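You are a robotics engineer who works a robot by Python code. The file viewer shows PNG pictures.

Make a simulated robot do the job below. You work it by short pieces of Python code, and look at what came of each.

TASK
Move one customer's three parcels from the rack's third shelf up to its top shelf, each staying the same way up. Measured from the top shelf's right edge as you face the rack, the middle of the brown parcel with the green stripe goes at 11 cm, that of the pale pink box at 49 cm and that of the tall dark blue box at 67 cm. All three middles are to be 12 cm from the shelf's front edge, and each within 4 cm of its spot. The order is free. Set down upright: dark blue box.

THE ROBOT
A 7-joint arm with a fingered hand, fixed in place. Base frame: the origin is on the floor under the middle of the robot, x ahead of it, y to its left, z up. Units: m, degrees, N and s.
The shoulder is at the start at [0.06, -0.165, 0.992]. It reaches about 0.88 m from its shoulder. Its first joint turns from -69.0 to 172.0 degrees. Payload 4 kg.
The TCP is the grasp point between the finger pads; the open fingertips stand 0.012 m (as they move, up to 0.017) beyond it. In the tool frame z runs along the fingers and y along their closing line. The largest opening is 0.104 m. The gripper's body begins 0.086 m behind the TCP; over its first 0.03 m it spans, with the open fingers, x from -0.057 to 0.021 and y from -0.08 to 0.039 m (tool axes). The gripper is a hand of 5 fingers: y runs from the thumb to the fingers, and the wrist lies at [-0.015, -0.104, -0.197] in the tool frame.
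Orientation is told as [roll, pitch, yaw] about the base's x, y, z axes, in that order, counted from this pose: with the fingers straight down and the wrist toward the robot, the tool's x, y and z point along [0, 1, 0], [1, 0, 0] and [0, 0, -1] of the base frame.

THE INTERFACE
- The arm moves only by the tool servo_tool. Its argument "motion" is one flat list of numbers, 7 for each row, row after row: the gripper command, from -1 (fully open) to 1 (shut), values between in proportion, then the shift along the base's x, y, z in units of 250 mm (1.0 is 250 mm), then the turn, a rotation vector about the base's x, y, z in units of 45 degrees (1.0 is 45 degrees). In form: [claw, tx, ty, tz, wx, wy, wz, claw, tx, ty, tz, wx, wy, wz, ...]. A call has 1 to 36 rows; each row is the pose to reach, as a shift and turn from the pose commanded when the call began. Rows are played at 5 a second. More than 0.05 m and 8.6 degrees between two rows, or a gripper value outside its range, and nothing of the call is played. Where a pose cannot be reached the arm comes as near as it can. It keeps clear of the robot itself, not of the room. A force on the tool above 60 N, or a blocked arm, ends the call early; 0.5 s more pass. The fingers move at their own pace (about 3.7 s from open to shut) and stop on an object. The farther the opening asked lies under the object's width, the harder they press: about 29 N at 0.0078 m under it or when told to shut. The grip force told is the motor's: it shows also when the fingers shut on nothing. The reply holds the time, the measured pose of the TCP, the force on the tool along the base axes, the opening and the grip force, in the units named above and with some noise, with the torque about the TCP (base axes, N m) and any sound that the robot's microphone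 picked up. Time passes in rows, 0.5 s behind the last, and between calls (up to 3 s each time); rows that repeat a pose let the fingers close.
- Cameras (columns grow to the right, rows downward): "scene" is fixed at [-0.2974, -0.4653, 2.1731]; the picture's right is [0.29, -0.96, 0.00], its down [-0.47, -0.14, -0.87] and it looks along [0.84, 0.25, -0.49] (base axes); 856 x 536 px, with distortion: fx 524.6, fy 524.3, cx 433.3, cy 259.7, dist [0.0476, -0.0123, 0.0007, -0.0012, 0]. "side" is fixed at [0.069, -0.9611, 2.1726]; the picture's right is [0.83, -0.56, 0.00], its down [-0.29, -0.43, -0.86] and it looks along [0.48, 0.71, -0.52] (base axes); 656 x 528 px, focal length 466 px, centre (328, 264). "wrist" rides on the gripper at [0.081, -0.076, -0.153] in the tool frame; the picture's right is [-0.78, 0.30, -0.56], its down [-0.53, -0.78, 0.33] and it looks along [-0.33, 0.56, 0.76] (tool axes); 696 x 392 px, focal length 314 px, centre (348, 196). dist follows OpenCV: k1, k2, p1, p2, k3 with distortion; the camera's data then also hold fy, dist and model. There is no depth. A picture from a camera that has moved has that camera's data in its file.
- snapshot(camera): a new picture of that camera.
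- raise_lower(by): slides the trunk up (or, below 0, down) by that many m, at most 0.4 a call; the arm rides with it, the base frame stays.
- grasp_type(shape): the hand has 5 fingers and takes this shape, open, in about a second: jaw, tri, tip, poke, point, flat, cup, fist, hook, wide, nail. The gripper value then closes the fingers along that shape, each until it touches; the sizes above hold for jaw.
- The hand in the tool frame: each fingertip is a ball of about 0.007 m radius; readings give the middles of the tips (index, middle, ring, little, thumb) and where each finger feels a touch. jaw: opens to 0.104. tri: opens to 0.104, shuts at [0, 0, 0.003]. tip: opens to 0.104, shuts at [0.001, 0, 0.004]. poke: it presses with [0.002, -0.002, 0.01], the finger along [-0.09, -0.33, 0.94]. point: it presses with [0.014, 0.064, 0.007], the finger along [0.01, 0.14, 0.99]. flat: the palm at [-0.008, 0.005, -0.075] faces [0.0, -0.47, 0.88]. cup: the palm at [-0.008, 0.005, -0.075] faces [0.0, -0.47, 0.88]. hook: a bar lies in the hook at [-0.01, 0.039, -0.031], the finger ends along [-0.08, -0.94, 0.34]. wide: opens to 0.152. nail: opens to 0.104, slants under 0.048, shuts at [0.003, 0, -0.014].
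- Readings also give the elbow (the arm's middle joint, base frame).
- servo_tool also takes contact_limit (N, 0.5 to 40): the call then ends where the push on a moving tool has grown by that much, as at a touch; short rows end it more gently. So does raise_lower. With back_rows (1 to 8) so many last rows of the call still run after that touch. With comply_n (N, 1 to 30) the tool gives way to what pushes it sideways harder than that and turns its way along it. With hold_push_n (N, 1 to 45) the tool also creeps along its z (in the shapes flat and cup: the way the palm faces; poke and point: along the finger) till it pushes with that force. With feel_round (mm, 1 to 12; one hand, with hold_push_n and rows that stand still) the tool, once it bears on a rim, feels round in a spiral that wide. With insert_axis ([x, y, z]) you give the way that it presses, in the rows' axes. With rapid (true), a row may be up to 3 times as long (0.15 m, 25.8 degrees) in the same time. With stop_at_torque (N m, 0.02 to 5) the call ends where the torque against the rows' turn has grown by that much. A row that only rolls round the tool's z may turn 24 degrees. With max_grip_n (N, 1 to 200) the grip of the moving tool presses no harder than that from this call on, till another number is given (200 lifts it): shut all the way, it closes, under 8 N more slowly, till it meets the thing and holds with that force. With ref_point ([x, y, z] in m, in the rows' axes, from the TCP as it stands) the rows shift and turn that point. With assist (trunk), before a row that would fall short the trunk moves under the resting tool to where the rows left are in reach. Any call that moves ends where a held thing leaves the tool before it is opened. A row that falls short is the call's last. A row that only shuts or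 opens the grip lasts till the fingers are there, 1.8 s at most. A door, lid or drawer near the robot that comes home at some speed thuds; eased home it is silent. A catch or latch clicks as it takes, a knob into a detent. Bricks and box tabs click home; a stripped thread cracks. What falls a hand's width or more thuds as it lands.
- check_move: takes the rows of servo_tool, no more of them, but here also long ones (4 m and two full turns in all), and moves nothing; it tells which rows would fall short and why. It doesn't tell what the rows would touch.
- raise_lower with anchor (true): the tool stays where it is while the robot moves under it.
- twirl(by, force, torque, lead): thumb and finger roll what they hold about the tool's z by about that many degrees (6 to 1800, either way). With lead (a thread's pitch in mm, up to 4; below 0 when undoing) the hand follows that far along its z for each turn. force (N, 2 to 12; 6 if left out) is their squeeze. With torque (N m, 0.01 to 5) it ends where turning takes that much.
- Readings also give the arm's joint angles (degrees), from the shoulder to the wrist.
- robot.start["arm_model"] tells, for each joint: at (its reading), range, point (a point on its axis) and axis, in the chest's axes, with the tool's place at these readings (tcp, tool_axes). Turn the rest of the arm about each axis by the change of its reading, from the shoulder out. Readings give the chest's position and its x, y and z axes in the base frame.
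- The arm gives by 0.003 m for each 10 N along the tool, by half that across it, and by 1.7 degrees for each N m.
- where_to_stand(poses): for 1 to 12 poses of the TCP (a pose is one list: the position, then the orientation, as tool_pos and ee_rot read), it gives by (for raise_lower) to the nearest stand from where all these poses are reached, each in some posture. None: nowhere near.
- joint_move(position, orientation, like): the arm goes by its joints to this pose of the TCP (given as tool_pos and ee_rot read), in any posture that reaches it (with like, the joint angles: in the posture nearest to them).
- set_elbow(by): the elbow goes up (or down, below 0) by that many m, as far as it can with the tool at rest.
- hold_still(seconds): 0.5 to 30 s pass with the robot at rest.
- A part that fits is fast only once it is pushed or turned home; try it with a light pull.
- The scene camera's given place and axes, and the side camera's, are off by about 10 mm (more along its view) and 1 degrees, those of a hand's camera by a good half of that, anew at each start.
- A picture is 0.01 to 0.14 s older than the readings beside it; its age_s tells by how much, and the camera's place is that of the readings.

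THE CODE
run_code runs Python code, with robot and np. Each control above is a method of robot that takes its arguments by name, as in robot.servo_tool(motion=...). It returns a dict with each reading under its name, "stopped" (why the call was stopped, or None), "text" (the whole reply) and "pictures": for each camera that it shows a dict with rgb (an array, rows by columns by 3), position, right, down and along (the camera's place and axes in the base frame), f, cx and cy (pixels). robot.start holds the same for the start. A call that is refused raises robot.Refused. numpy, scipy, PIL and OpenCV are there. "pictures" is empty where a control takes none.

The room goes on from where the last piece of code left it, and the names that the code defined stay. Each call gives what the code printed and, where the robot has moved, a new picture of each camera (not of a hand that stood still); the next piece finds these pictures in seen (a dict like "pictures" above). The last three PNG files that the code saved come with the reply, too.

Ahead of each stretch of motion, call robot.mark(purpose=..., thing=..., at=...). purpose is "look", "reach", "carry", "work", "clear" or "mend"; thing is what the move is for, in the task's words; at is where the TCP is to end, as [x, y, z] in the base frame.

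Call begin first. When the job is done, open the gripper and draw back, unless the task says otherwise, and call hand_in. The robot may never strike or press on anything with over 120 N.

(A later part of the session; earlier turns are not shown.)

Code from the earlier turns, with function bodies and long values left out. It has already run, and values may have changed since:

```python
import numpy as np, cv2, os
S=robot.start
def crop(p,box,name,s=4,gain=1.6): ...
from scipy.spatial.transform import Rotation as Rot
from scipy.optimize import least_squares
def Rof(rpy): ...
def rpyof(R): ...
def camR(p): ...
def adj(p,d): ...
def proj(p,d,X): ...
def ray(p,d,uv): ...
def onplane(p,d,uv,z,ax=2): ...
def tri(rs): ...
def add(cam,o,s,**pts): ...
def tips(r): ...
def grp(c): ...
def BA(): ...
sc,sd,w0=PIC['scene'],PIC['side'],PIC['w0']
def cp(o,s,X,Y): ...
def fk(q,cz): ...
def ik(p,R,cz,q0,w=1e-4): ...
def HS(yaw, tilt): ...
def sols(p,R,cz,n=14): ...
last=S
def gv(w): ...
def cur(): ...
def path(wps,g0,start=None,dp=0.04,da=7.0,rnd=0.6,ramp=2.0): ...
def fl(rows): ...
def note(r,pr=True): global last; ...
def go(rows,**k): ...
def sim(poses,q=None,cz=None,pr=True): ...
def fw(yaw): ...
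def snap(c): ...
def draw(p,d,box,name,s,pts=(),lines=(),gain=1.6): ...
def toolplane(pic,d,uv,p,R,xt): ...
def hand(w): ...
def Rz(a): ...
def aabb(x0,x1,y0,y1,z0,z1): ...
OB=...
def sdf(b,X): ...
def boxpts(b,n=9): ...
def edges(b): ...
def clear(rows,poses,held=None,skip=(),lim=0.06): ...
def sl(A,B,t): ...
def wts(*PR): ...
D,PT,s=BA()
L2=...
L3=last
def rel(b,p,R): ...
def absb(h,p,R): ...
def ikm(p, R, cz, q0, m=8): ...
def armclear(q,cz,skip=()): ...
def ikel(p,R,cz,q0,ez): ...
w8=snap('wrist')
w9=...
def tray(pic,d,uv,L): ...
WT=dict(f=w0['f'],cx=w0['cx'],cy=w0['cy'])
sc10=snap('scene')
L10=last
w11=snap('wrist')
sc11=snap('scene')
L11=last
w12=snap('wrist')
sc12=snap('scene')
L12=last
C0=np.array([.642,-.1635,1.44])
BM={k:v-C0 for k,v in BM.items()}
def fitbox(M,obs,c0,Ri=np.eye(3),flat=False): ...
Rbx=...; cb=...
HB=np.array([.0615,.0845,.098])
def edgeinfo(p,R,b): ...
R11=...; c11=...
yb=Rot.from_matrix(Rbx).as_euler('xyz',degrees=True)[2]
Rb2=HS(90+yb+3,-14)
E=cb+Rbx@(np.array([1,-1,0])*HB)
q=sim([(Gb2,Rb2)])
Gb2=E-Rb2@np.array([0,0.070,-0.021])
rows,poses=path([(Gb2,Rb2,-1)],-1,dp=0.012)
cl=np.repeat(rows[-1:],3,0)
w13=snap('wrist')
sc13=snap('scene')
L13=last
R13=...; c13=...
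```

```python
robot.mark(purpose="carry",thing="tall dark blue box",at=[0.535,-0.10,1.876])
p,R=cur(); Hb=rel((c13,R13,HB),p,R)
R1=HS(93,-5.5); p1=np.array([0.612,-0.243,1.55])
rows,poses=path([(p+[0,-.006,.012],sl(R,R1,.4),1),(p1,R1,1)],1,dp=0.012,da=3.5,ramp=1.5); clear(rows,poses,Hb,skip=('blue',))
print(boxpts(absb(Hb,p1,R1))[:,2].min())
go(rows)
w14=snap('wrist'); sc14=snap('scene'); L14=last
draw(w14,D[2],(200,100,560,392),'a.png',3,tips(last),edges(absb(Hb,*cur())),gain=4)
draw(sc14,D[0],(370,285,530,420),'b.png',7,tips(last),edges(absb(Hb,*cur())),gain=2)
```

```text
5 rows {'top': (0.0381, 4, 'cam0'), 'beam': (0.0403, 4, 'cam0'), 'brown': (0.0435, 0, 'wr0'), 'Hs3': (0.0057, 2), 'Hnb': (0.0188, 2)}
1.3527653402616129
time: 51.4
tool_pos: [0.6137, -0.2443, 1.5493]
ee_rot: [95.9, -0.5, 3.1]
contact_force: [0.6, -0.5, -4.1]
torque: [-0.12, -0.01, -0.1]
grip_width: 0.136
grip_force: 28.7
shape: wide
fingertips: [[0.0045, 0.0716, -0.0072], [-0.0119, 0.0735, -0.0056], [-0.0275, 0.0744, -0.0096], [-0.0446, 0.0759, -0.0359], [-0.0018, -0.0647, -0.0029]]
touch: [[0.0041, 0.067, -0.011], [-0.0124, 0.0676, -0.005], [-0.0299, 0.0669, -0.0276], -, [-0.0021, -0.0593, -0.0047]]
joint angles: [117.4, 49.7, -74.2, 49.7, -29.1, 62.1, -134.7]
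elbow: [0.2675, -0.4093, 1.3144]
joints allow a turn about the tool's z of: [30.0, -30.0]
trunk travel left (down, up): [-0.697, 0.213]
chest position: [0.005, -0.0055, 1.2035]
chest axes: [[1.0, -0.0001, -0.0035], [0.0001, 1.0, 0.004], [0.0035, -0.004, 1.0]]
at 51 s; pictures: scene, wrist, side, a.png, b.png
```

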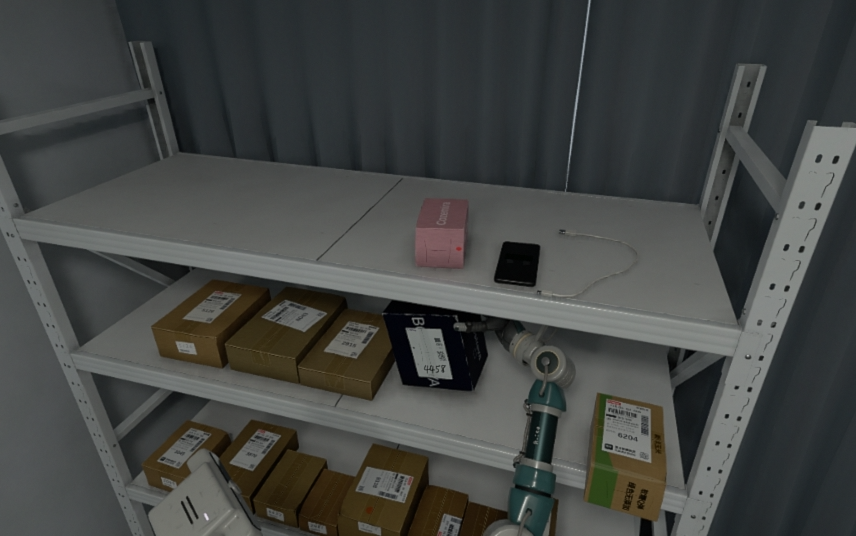

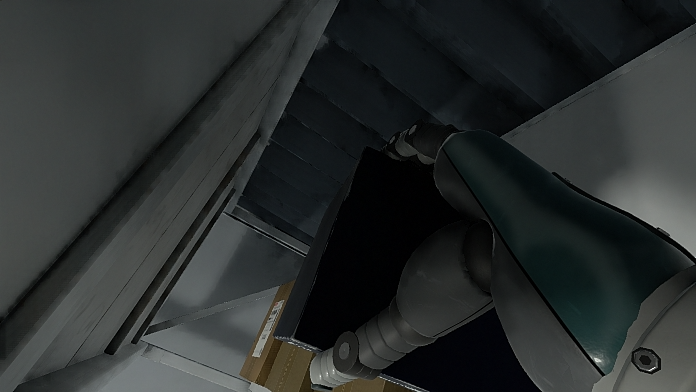

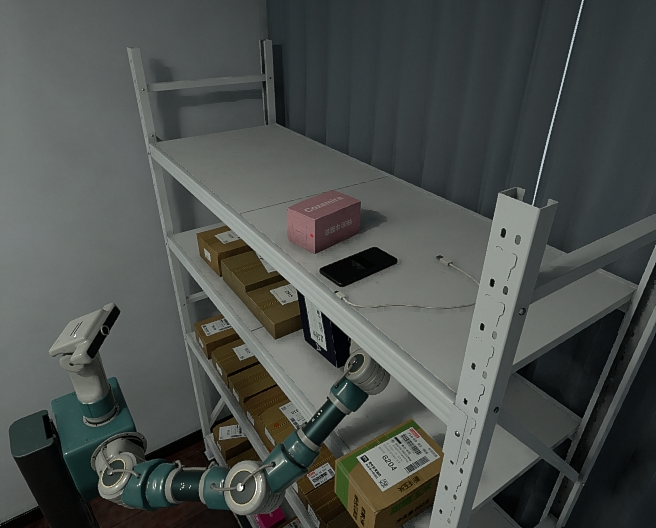

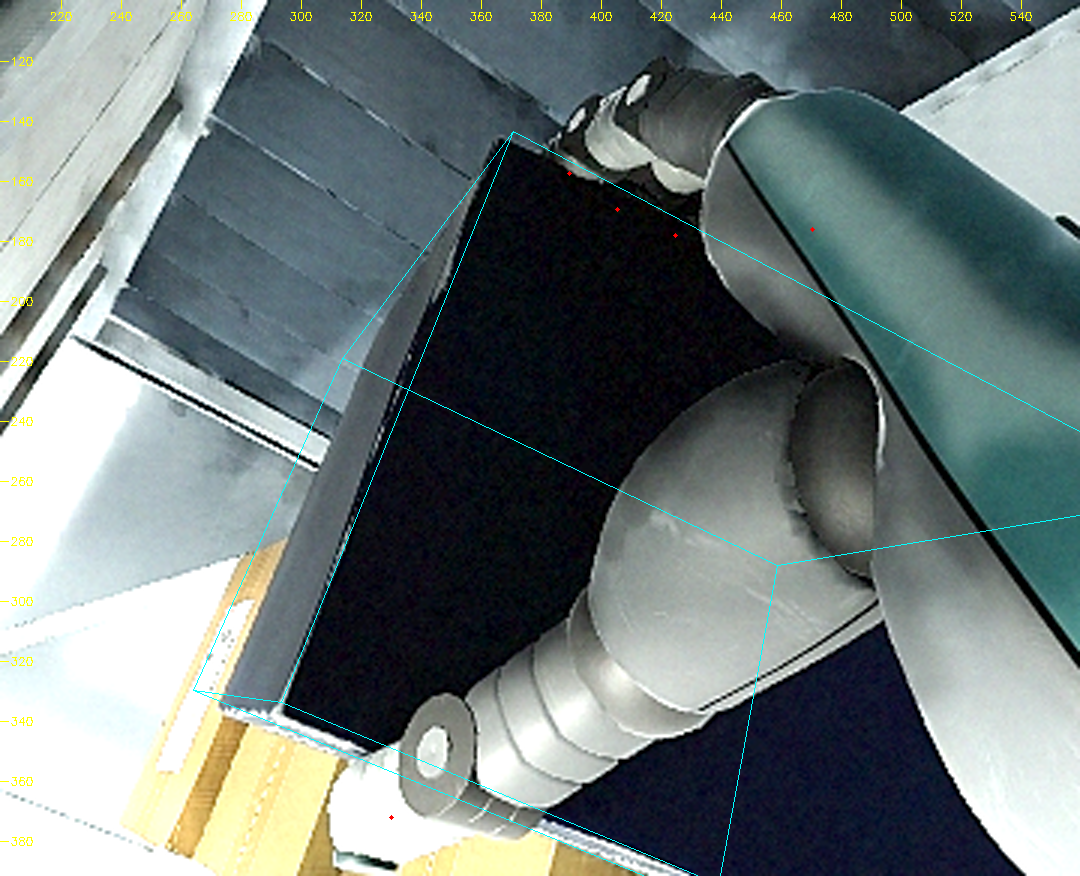

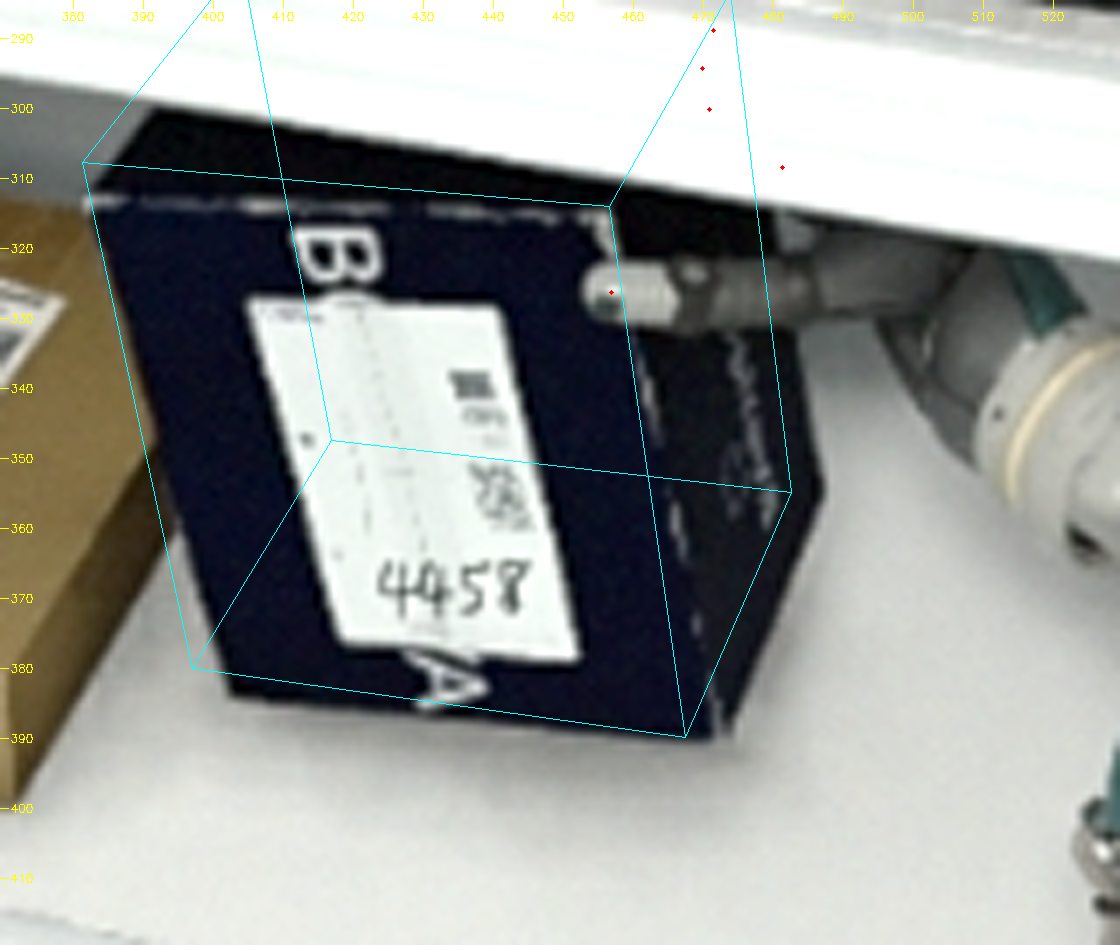

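```python
c14,R14=fitbox(BM,[(sc14,D[0],(370,285),7,.4,dict(lTL=(245,298),lTR=(499,305),lBR=(582,661),lBL=(339,644),BFR=(728,741))),(w14,D[2],(200,100),3,1.5,dict(TBR=(503,137),TFR=(277,712),TFL=(218,705)))],C0)
edgeinfo(*cur(),(c14,R14,HB))
X=np.array([c14+R14@(np.array([i,j,-1])*HB) for i in(-1,1) for j in (-1,1)]); print(X)
for i in range(3):
    r=robot.snapshot(camera='wrist'); print({k:v for k,v in r.items() if k!='pictures'})
```

```text
fit [ 0.6234 -0.1866  1.4576] [-11.882   -1.2682  -2.6638] 1.4
thumb side top [ 0.0204 -0.057   0.0034] [array([-0.0571, -0.0031])]
finger side top [ 0.0233  0.0654 -0.0087] [array([ 0.0653, -0.0143]), array([ 0.0651, -0.0197]), array([ 0.065 , -0.0252]), array([ 0.0649, -0.031 ])]
[[ 0.5589 -0.2866  1.3777]
 [ 0.5674 -0.1214  1.3429]
 [ 0.6818 -0.2923  1.3804]
 [ 0.6902 -0.1271  1.3457]]
{'stopped': None, 'text': 'taken', 'taken': ''}
{'stopped': None, 'text': 'taken', 'taken': ''}
{'stopped': None, 'text': 'taken', 'taken': ''}
at 51 s; pictures: none, as the robot has not moved
```

```python
p,R=cur(); Hb=rel((c14,R14,HB),p,R)
R1=HS(72,0); p1=np.array([0.505,-0.262,1.578])
rows,poses=path([([0.545,-0.258,1.555],HS(77,-4),1),(p1,R1,1,.7)],1,dp=0.025,da=5,ramp=2); clear(rows,poses,Hb,skip=('blue',))
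print(boxpts(absb(Hb,p1,R1))[:,2].min())
rows=np.r_[rows,rows[-1:],rows[-1:]]
t=robot.check_move(motion=fl(rows))['text']; print(t[:80])
if t.startswith('every'):
    go(rows)
    w15=snap('wrist'); sc15=snap('scene'); sd15=snap('side'); L15=last
    draw(w15,D[2],(200,100,560,392),'a.png',3,tips(last),edges(absb(Hb,*cur())),gain=3)
    draw(sc15,D[0],(370,285,530,440),'b.png',7,tips(last),edges(absb(Hb,*cur())),gain=2)
    draw(sd15,D[1],(260,280,400,420),'c.png',7,tips(last),edges(absb(Hb,*cur())),gain=2)
```

```text
8 rows {'top': (0.0303, 3, 'cam0'), 'beam': (0.0059, 3, 'cam0'), 'phone': (0.0564, 2, 'cam0'), 'brown': (0.0591, 0, 'wr0'), 'Hbeam': (0.0548, 7), 'Hs3': (0.0012, 2), 'Hnb': (0.0403, 2)}
1.3602081176550145
every row is in reach
fingertips at the last pose, as now bent (base frame): [[0
time: 53.6
tool_pos: [0.5037, -0.2619, 1.5774]
ee_rot: [89.8, 0.3, -17.8]
contact_force: [0.8, -0.5, -7.1]
mean force: [-0.12, 0.17, -6.59]
torque: [-0.2, 0.13, 0.01]
grip_width: 0.1333
grip_force: 29.1
shape: wide
fingertips: [[0.0055, 0.071, -0.0067], [-0.0142, 0.0714, -0.0043], [-0.0275, 0.0736, -0.0089], [-0.0446, 0.0759, -0.0359], [-0.0018, -0.0647, -0.0029]]
touch: [[0.0045, 0.0668, -0.0097], [-0.0136, 0.0671, -0.0031], [-0.0301, 0.0652, -0.0302], -, [-0.0018, -0.0603, -0.0027]]
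joint angles: [140.1, 68.1, -86.7, 82.9, -57.9, 52.2, -99.1]
elbow: [0.1507, -0.4733, 1.314]
joints allow a turn about the tool's z of: [80.0, -50.0]
trunk travel left (down, up): [-0.697, 0.213]
chest position: [0.0025, -0.005, 1.2009]
chest axes: [[1.0, 0.0, -0.0023], [0.0, 1.0, 0.0043], [0.0023, -0.0043, 1.0]]
at 54 s; pictures: scene, wrist, side, a.png, b.png, c.png
```

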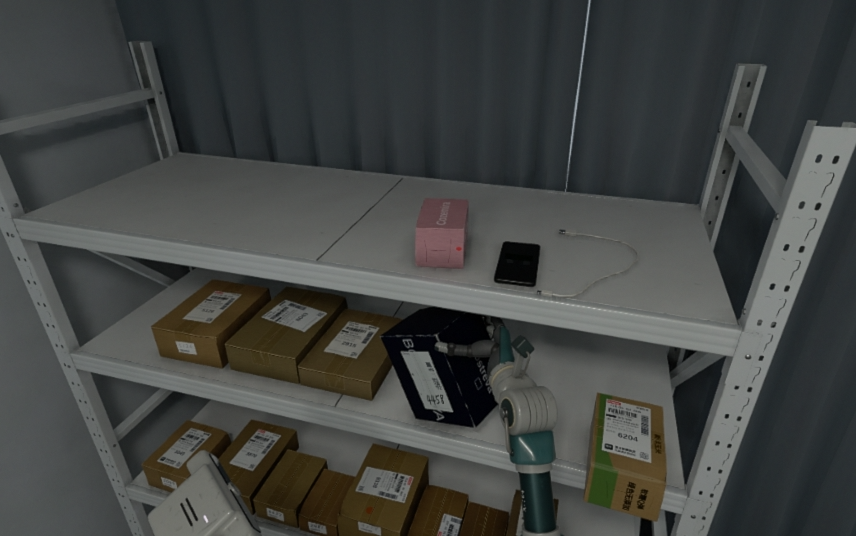

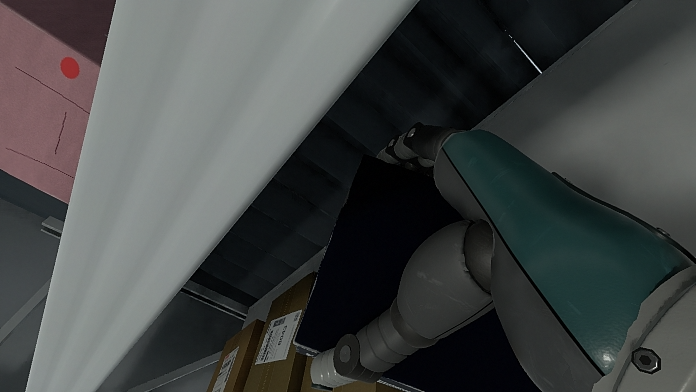

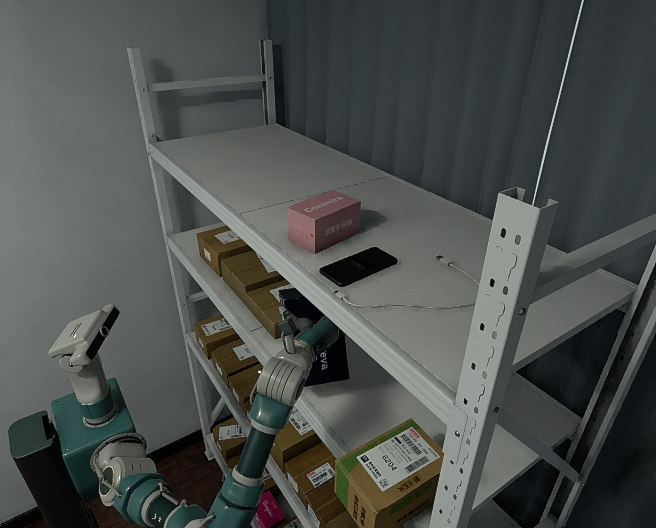

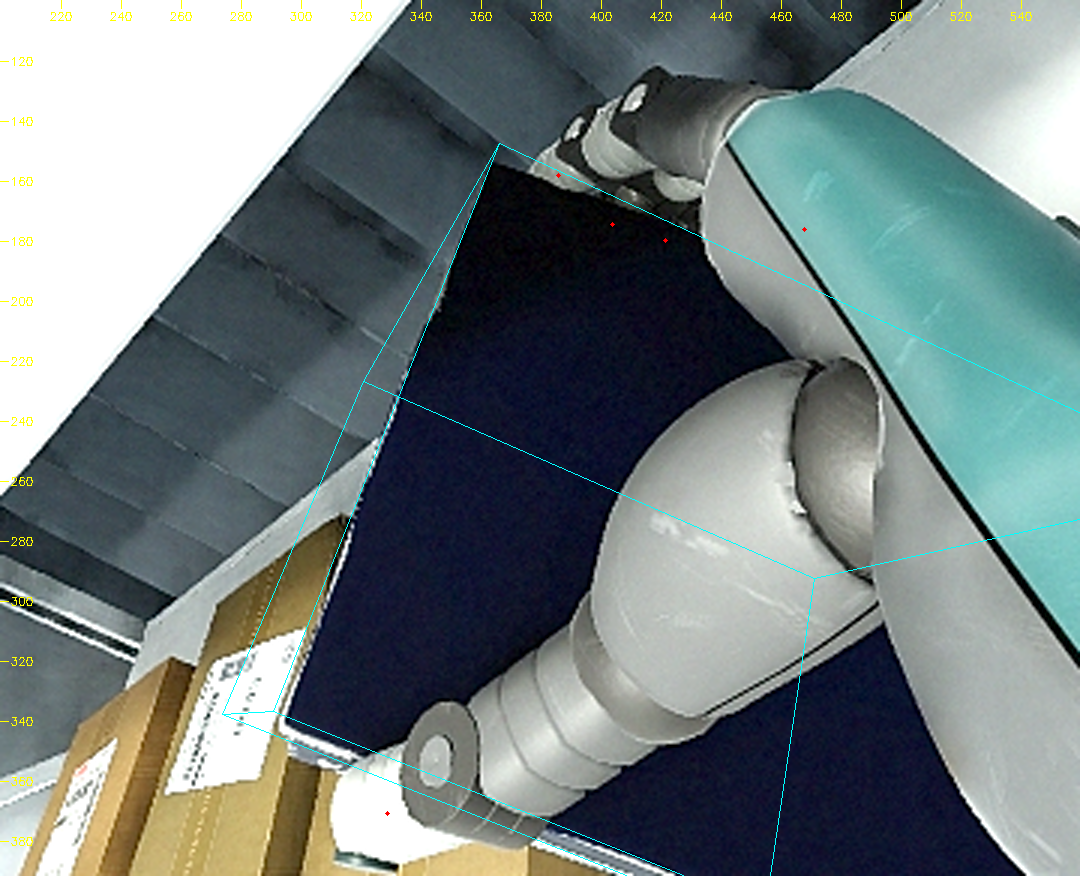

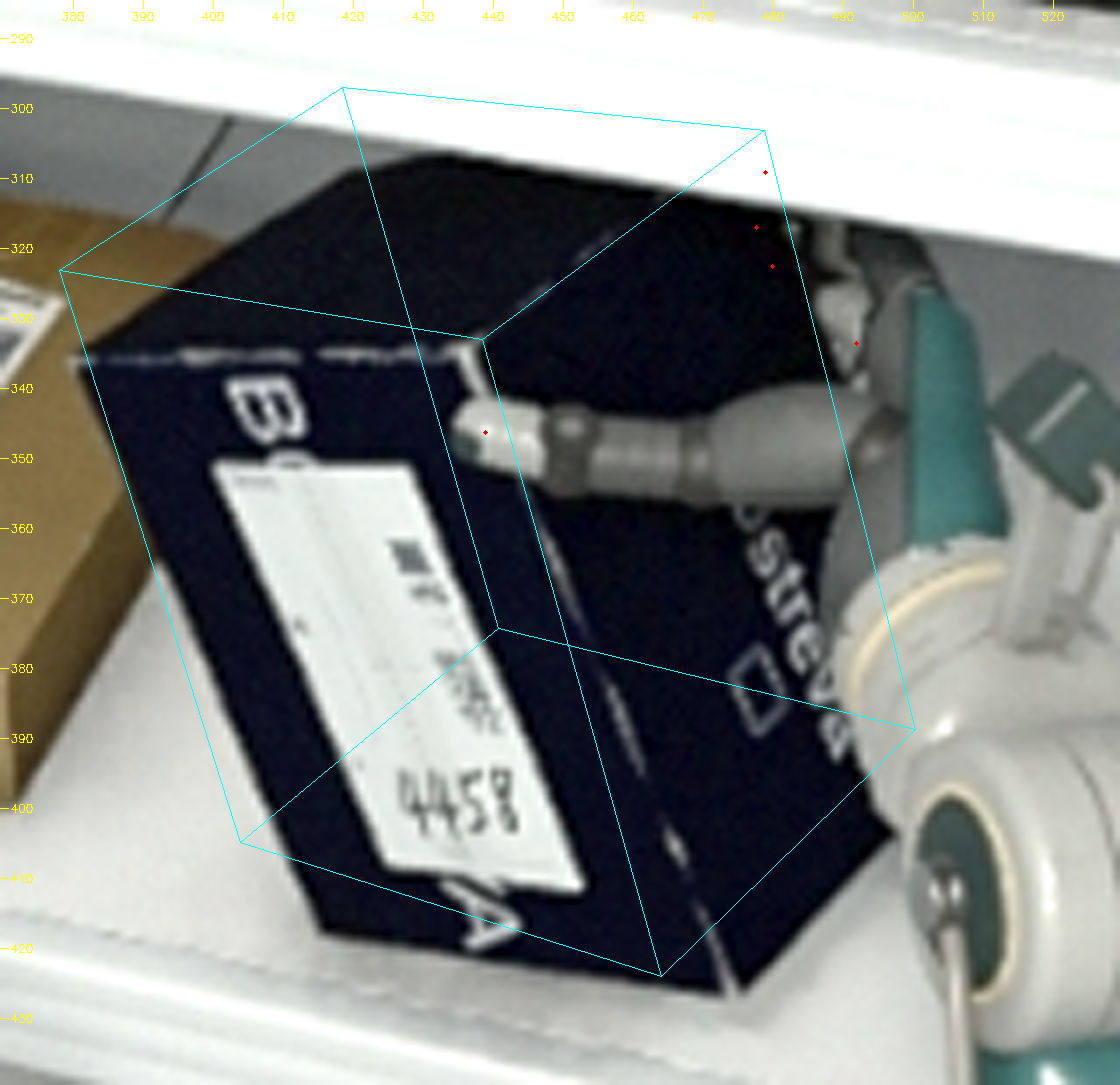

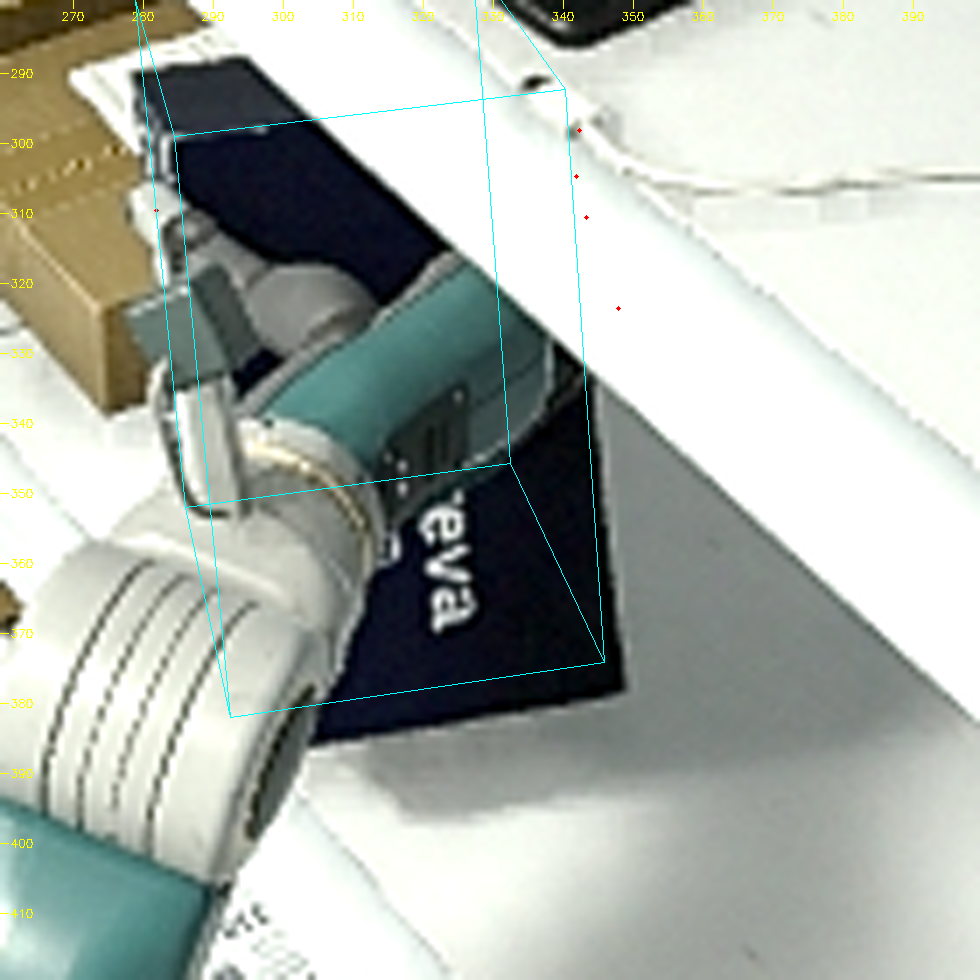

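```python
c15,R15=fitbox(BM,[(sc15,D[0],(370,285),7,.4,dict(lTL=(209,460),lTR=(411,465),lBR=(587,892),lBL=(385,866),BFR=(738,999),TFL=(70,360))),(w15,D[2],(200,100),3,1.5,dict(TBR=(490,162),TFR=(280,730)))],absb(Hb,*cur())[0],absb(Hb,*cur())[1])
p,R=cur(); edgeinfo(p,R,(c15,R15,HB))
print(np.array([c15+R15@(np.array([i,j,-1])*HB) for i in(-1,1) for j in (-1,1)]))
piv=c15+R15@(np.array([0,1,-1])*HB)
yb=np.degrees(np.arctan2(R15[1,0],R15[0,0])); dR=Rot.from_matrix(Rz(yb)@R15.T); print(yb,np.degrees(dR.magnitude()))
W=[]
for t in (.25,.5,.75,1):
    Rt_=Rot.from_rotvec(dR.as_rotvec()*t).as_matrix()
    pv=piv+np.array([0.012*t,0,(1.3425-piv[2])*min(1,2*t)])
    W.append((pv+Rt_@(p-piv),Rot.from_rotvec(dR.as_rotvec()*t*0.75).as_matrix()@R,1))
rows,poses=path(W,1,dp=0.018,da=4,ramp=2.5); clear(rows,poses,skip=('blue',)); q=sim(poses,pr=False); print(W[-1][0],q,armclear(q,1.202,('blue',)))
robot.mark(purpose="mend",thing="tall dark blue box",at=[float(x) for x in W[-1][0]])
go(rows)
```

```text
fit [ 0.5212 -0.2326  1.4705] [-26.7978  -1.3376 -22.2545] 2.1
thumb side top [ 0.0169 -0.0591  0.0071] [array([-0.0592, -0.0014])]
finger side top [ 0.0204  0.0635 -0.0025] [array([ 0.0634, -0.0097]), array([ 0.0632, -0.0182]), array([ 0.063 , -0.0267]), array([ 0.0628, -0.0358])]
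[[ 0.4201 -0.3204  1.4197]
 [ 0.4788 -0.1815  1.3435]
 [ 0.5339 -0.367   1.4226]
 [ 0.5926 -0.228   1.3464]]
-22.254546718972236 26.83050485191446
9 rows {'top': (0.0571, 0, 'cam0'), 'beam': (0.0543, 0, 'p10'), 'brown': (0.0052, 8, 'wr0')}
[ 0.4837 -0.3545  1.5207] [ 127.9123   86.7821  -86.5634   91.6305  -34.8065   34.5066 -115.3772] ('brown', np.float64(0.009))
time: 56.0
tool_pos: [0.4825, -0.354, 1.5205]
ee_rot: [110.2, -0.1, -17.6]
contact_force: [-0.4, -0.9, -2.8]
torque: [0.1, 0.19, 0.18]
grip_width: 0.1332
grip_force: 29.2
shape: wide
fingertips: [[0.0048, 0.0708, -0.0071], [-0.0121, 0.0707, -0.0041], [-0.0288, 0.0717, -0.0087], [-0.0446, 0.0759, -0.0359], [-0.0018, -0.0647, -0.0029]]
touch: [[0.0049, 0.0657, -0.0106], [-0.012, 0.0671, -0.0042], [-0.0301, 0.0649, -0.0267], -, [-0.0013, -0.0607, -0.0043]]
joint angles: [125.7, 86.8, -83.5, 93.3, -37.3, 33.7, -112.4]
elbow: [0.0874, -0.5036, 1.225]
joints allow a turn about the tool's z of: [100.0, -10.0]
trunk travel left (down, up): [-0.697, 0.213]
chest position: [0.0028, -0.0059, 1.2022]
chest axes: [[1.0, 0.0, -0.0013], [0.0, 1.0, 0.0046], [0.0013, -0.0046, 1.0]]
at 56 s; pictures: scene, wrist, side
```

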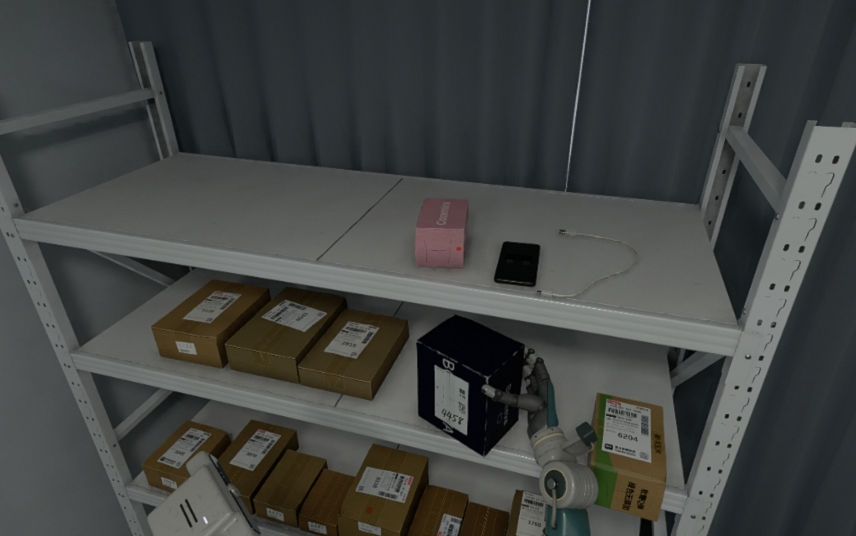

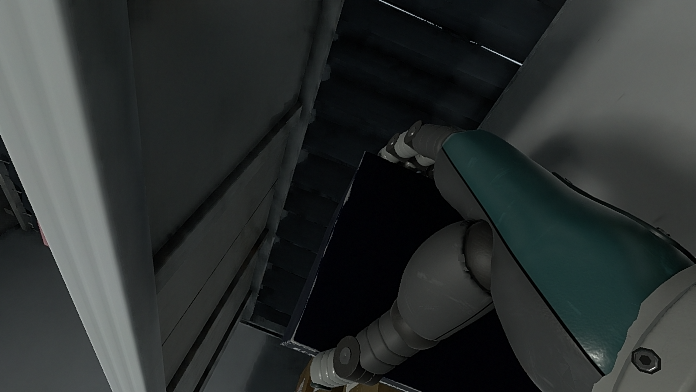

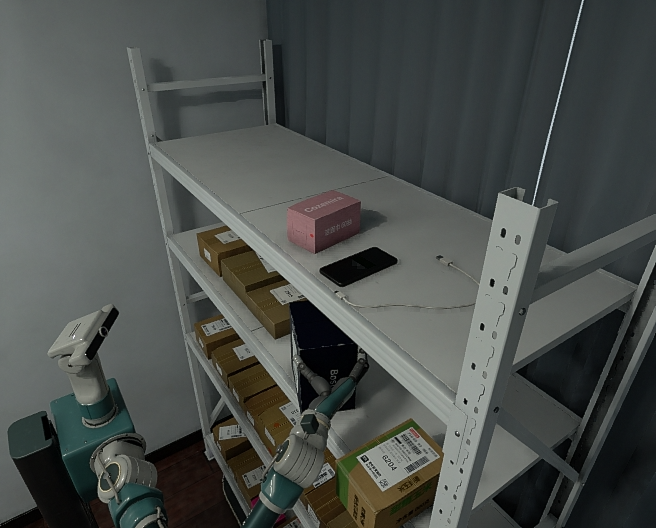

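```python
go(np.array([[-1,0,0,0,0,0,0]]))
w16=snap('wrist'); sc16=snap('scene'); sd16=snap('side'); L16=last
est=(np.r_[(piv+[0.012,0,0]-Rz(yb)@[0,HB[1],0])[:2],1.44],Rz(yb),HB)
draw(w16,D[2],(200,100,560,392),'a.png',3,tips(last),edges(est),gain=3)
draw(sc16,D[0],(405,305,565,460),'b.png',7,tips(last),edges(est),gain=2)
draw(sd16,D[1],(270,285,400,425),'c.png',7,tips(last),edges(est),gain=2)
```

```text
time: 57.5
tool_pos: [0.4826, -0.3535, 1.5206]
ee_rot: [110.1, -0.3, -18.1]
contact_force: [0.2, -0.6, 0.9]
mean force: [-0.22, -0.26, -0.82]
torque: [0.0, 0.0, -0.03]
grip_width: 0.1519
grip_force: 0.0
shape: wide
fingertips: [[0.0063, 0.0817, -0.0136], [-0.0123, 0.0828, -0.0139], [-0.0277, 0.0827, -0.017], [-0.0458, 0.0779, -0.0371], [-0.0001, -0.0832, -0.0154]]
joint angles: [125.6, 86.9, -83.4, 93.6, -37.9, 33.4, -112.2]
elbow: [0.0924, -0.5047, 1.2234]
joints allow a turn about the tool's z of: [100.0, -10.0]
trunk travel left (down, up): [-0.697, 0.213]
chest position: [0.0027, -0.0054, 1.2022]
chest axes: [[1.0, 0.0, -0.0012], [0.0, 1.0, 0.0042], [0.0012, -0.0042, 1.0]]
at 58 s; pictures: scene, wrist, side, a.png, b.png, c.png
```

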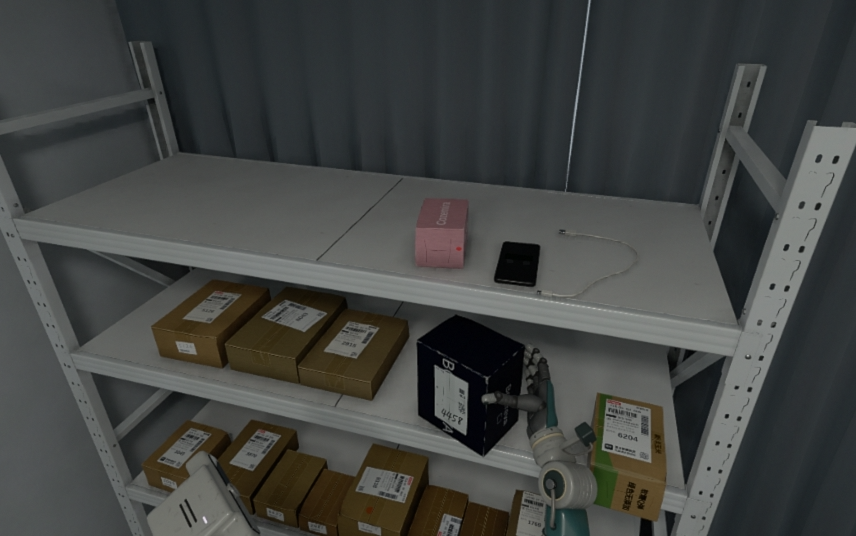

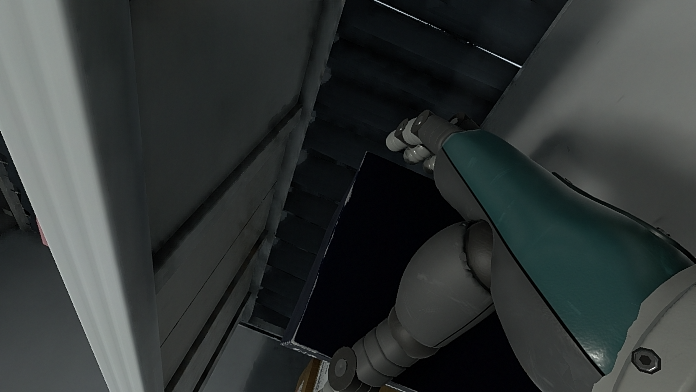

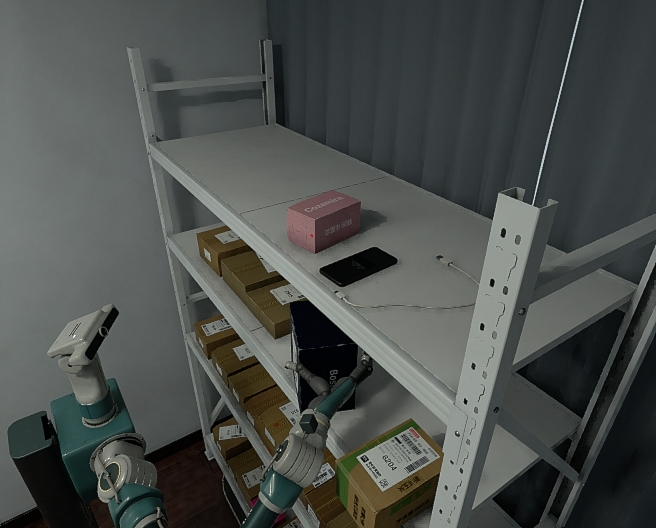

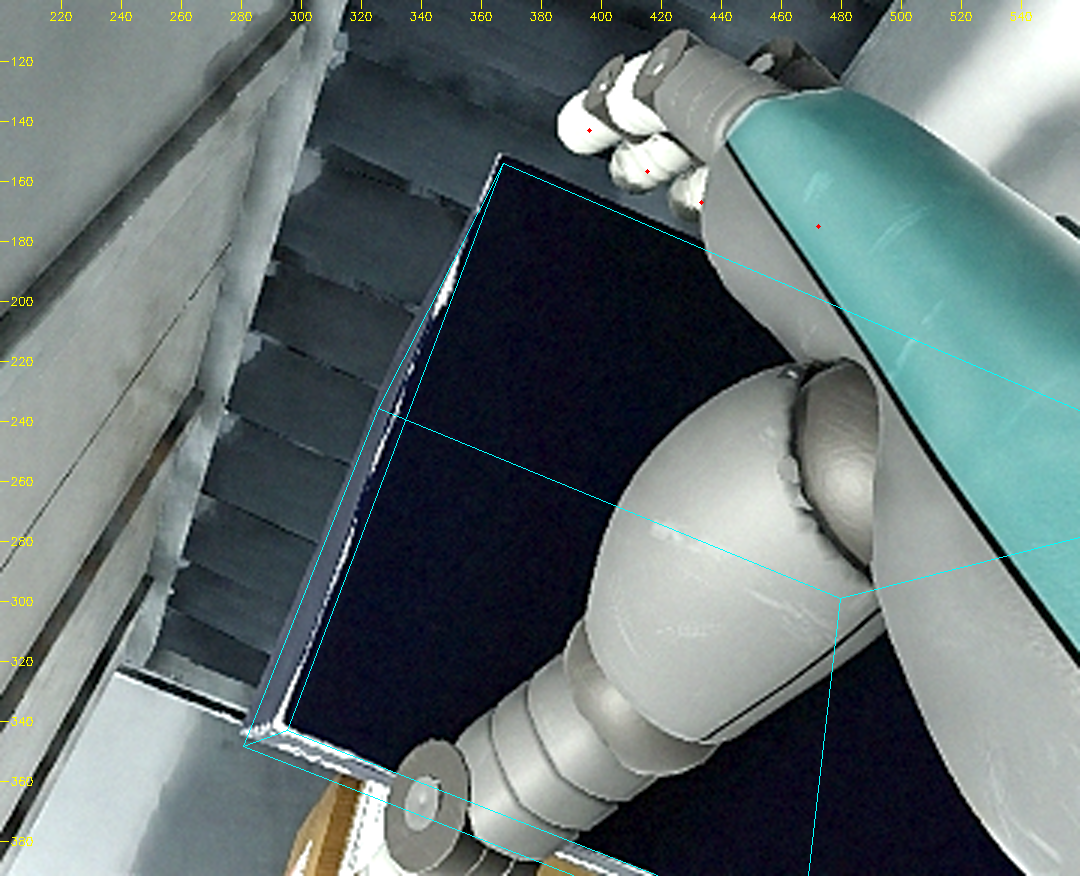

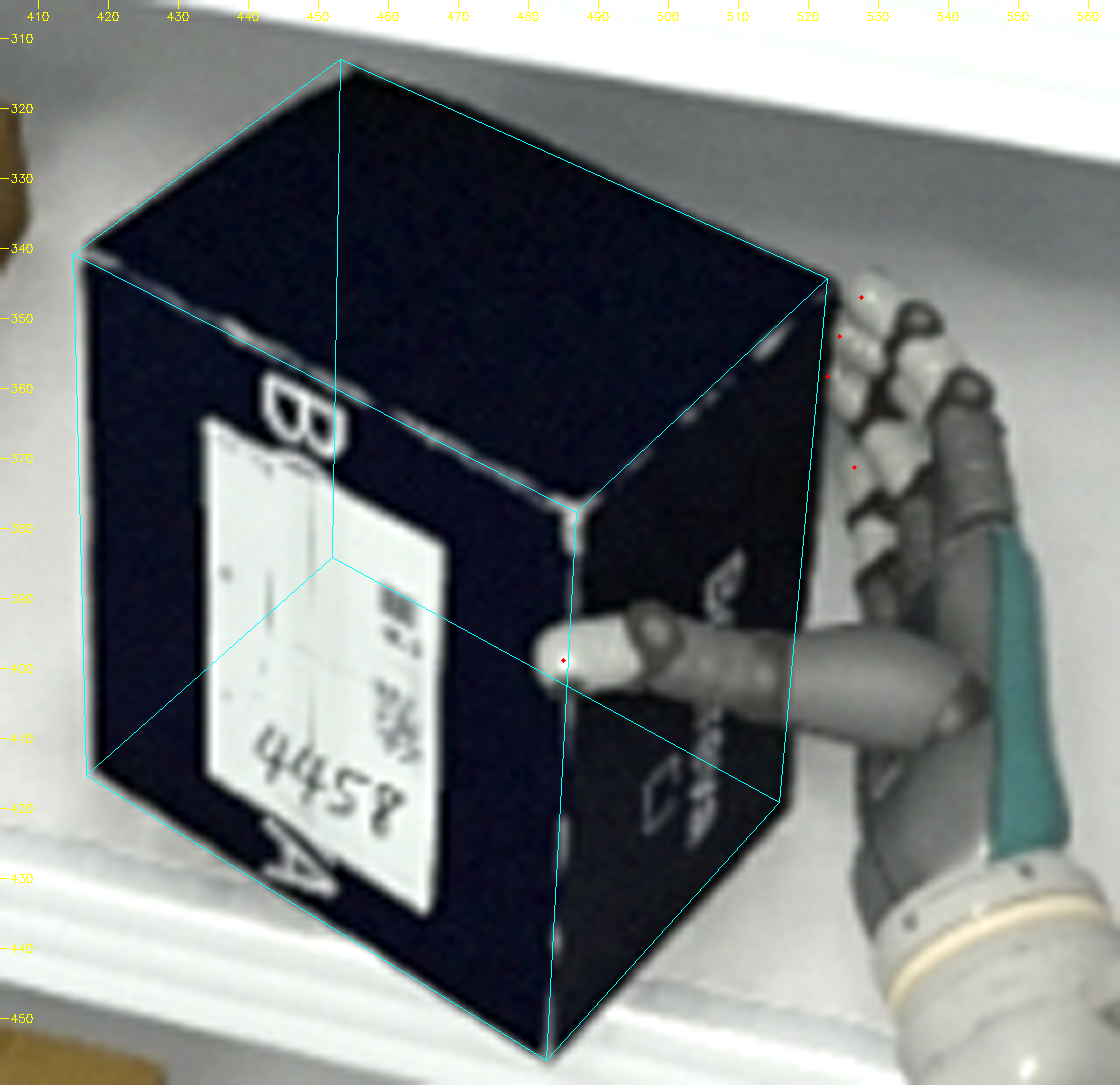

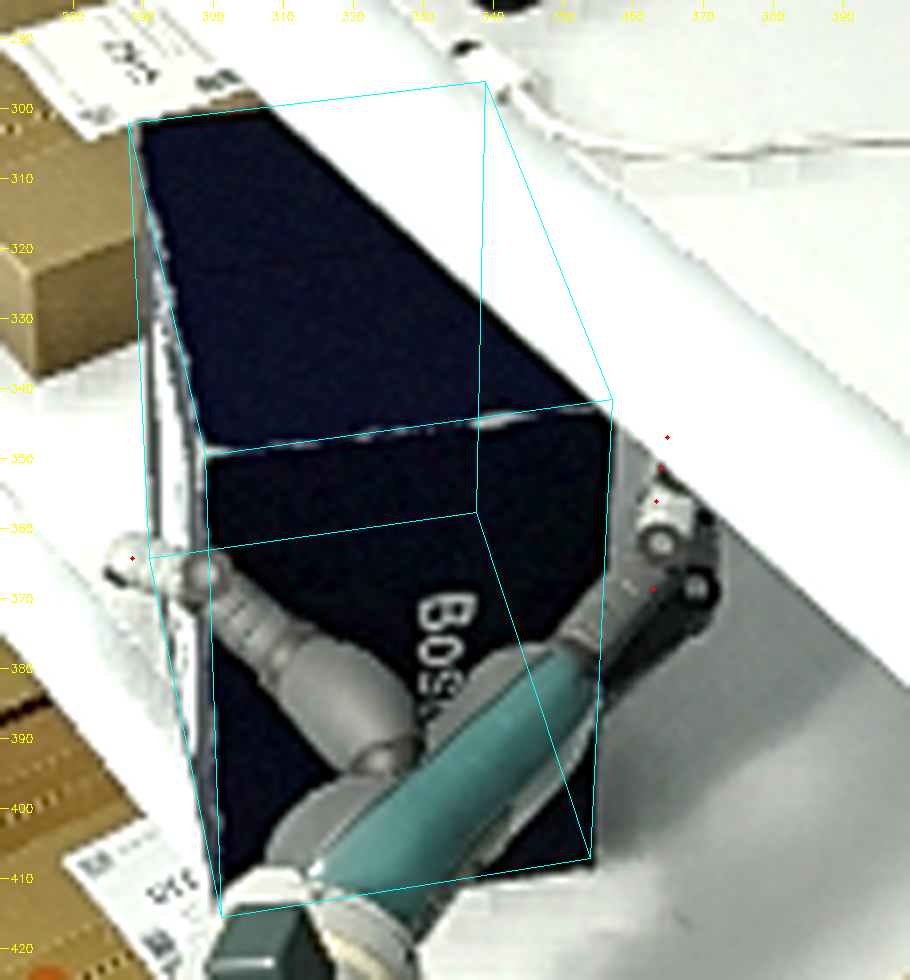

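```python
cb,Rbx=fitbox(BM,[(sc16,D[0],(405,305),7,.5,dict(lTL=(201,415),lTR=(447,545),lBR=(431,918),lBL=(205,775),BFR=(549,1062),TFR=(575,509))),(w16,D[2],(200,100),3,1.2,dict(TBR=(501,154),TFR=(280,724))),(sd16,D[1],(270,285),7,.7,dict(TFR=(203,453)))],est[0],est[1],flat=True)
OB['blue']=(cb,Rbx,HB); edgeinfo(*cur(),OB['blue'])
yb=Rot.from_matrix(Rbx).as_euler('xyz',degrees=True)[2]
Rb3=HS(90+yb-1.3,-15)
E=cb+Rbx@(np.array([1,-1,0])*HB); E[2]=1.519-0.020*np.sin(np.radians(15))
Gb3=E-Rb3@np.array([0,0.067,-0.020]); print(Gb3); edgeinfo(Gb3,Rb3,OB['blue'])
robot.mark(purpose="mend",thing="tall dark blue box",at=[float(x) for x in Gb3])
rows,poses=path([(Gb3,Rb3,-1)],-1,dp=0.012,da=4); clear(rows,poses,skip=('blue',))
cl=np.repeat(rows[-1:],2,0); cl[:,0]=1
go(np.r_[rows,cl],max_grip_n=5)
w17=snap('wrist'); sc17=snap('scene'); sd17=snap('side'); L17=last
draw(w17,D[2],(200,100,560,392),'a.png',3,tips(last),edges(OB['blue']),gain=3)
draw(sc17,D[0],(405,305,565,460),'b.png',7,tips(last),edges(OB['blue']),gain=2)
draw(sd17,D[1],(270,285,400,425),'c.png',7,tips(last),edges(OB['blue']),gain=2)
```

```text
fit [ 0.5158 -0.2835  1.44  ] [  0.       0.     -22.3731] 2.3
thumb side top [ 0.0176 -0.0578  0.0034] [array([-0.0579, -0.0031])]
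finger side top [ 0.0202  0.0649 -0.0055] [array([ 0.0648, -0.0106]), array([ 0.0647, -0.0169]), array([ 0.0646, -0.0231]), array([ 0.0645, -0.0297])]
[ 0.4869 -0.3405  1.519 ]
thumb side top [ 0.0241 -0.056  -0.0164] [array([-0.056 , -0.0229])]
finger side top [ 0.0234  0.067  -0.0137] [array([ 0.067 , -0.0184]), array([ 0.067 , -0.0229]), array([ 0.067 , -0.0275]), array([ 0.067 , -0.0323])]
4 rows {'brown': (0.0114, 0, 'wr0')}
time: 60.3
tool_pos: [0.4873, -0.3409, 1.5191]
ee_rot: [105.1, 0.1, -23.6]
contact_force: [-0.5, -2.7, 0.0]
mean force: [-0.48, -1.82, -0.11]
torque: [-0.01, 0.03, -0.02]
grip_width: 0.1409
grip_force: 5.2
shape: wide
fingertips: [[0.006, 0.075, -0.0062], [-0.0105, 0.072, -0.0044], [-0.0277, 0.0756, -0.0121], [-0.0454, 0.0748, -0.0338], [-0.0005, -0.0825, -0.0136]]
touch: [[0.0066, 0.0673, -0.0174], [-0.0113, 0.0661, -0.0042], -, -, [-0.0023, -0.0591, -0.0207]]
joint angles: [128.3, 86.3, -83.0, 96.9, -55.9, 34.6, -98.3]
elbow: [0.0906, -0.5015, 1.2299]
joints allow a turn about the tool's z of: [110.0, -20.0]
trunk travel left (down, up): [-0.697, 0.213]
chest position: [0.0026, -0.0063, 1.2022]
chest axes: [[1.0, 0.0, -0.0011], [0.0, 1.0, 0.0049], [0.0011, -0.0049, 1.0]]
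at 60 s; pictures: scene, wrist, side, a.png, b.png, c.png
```

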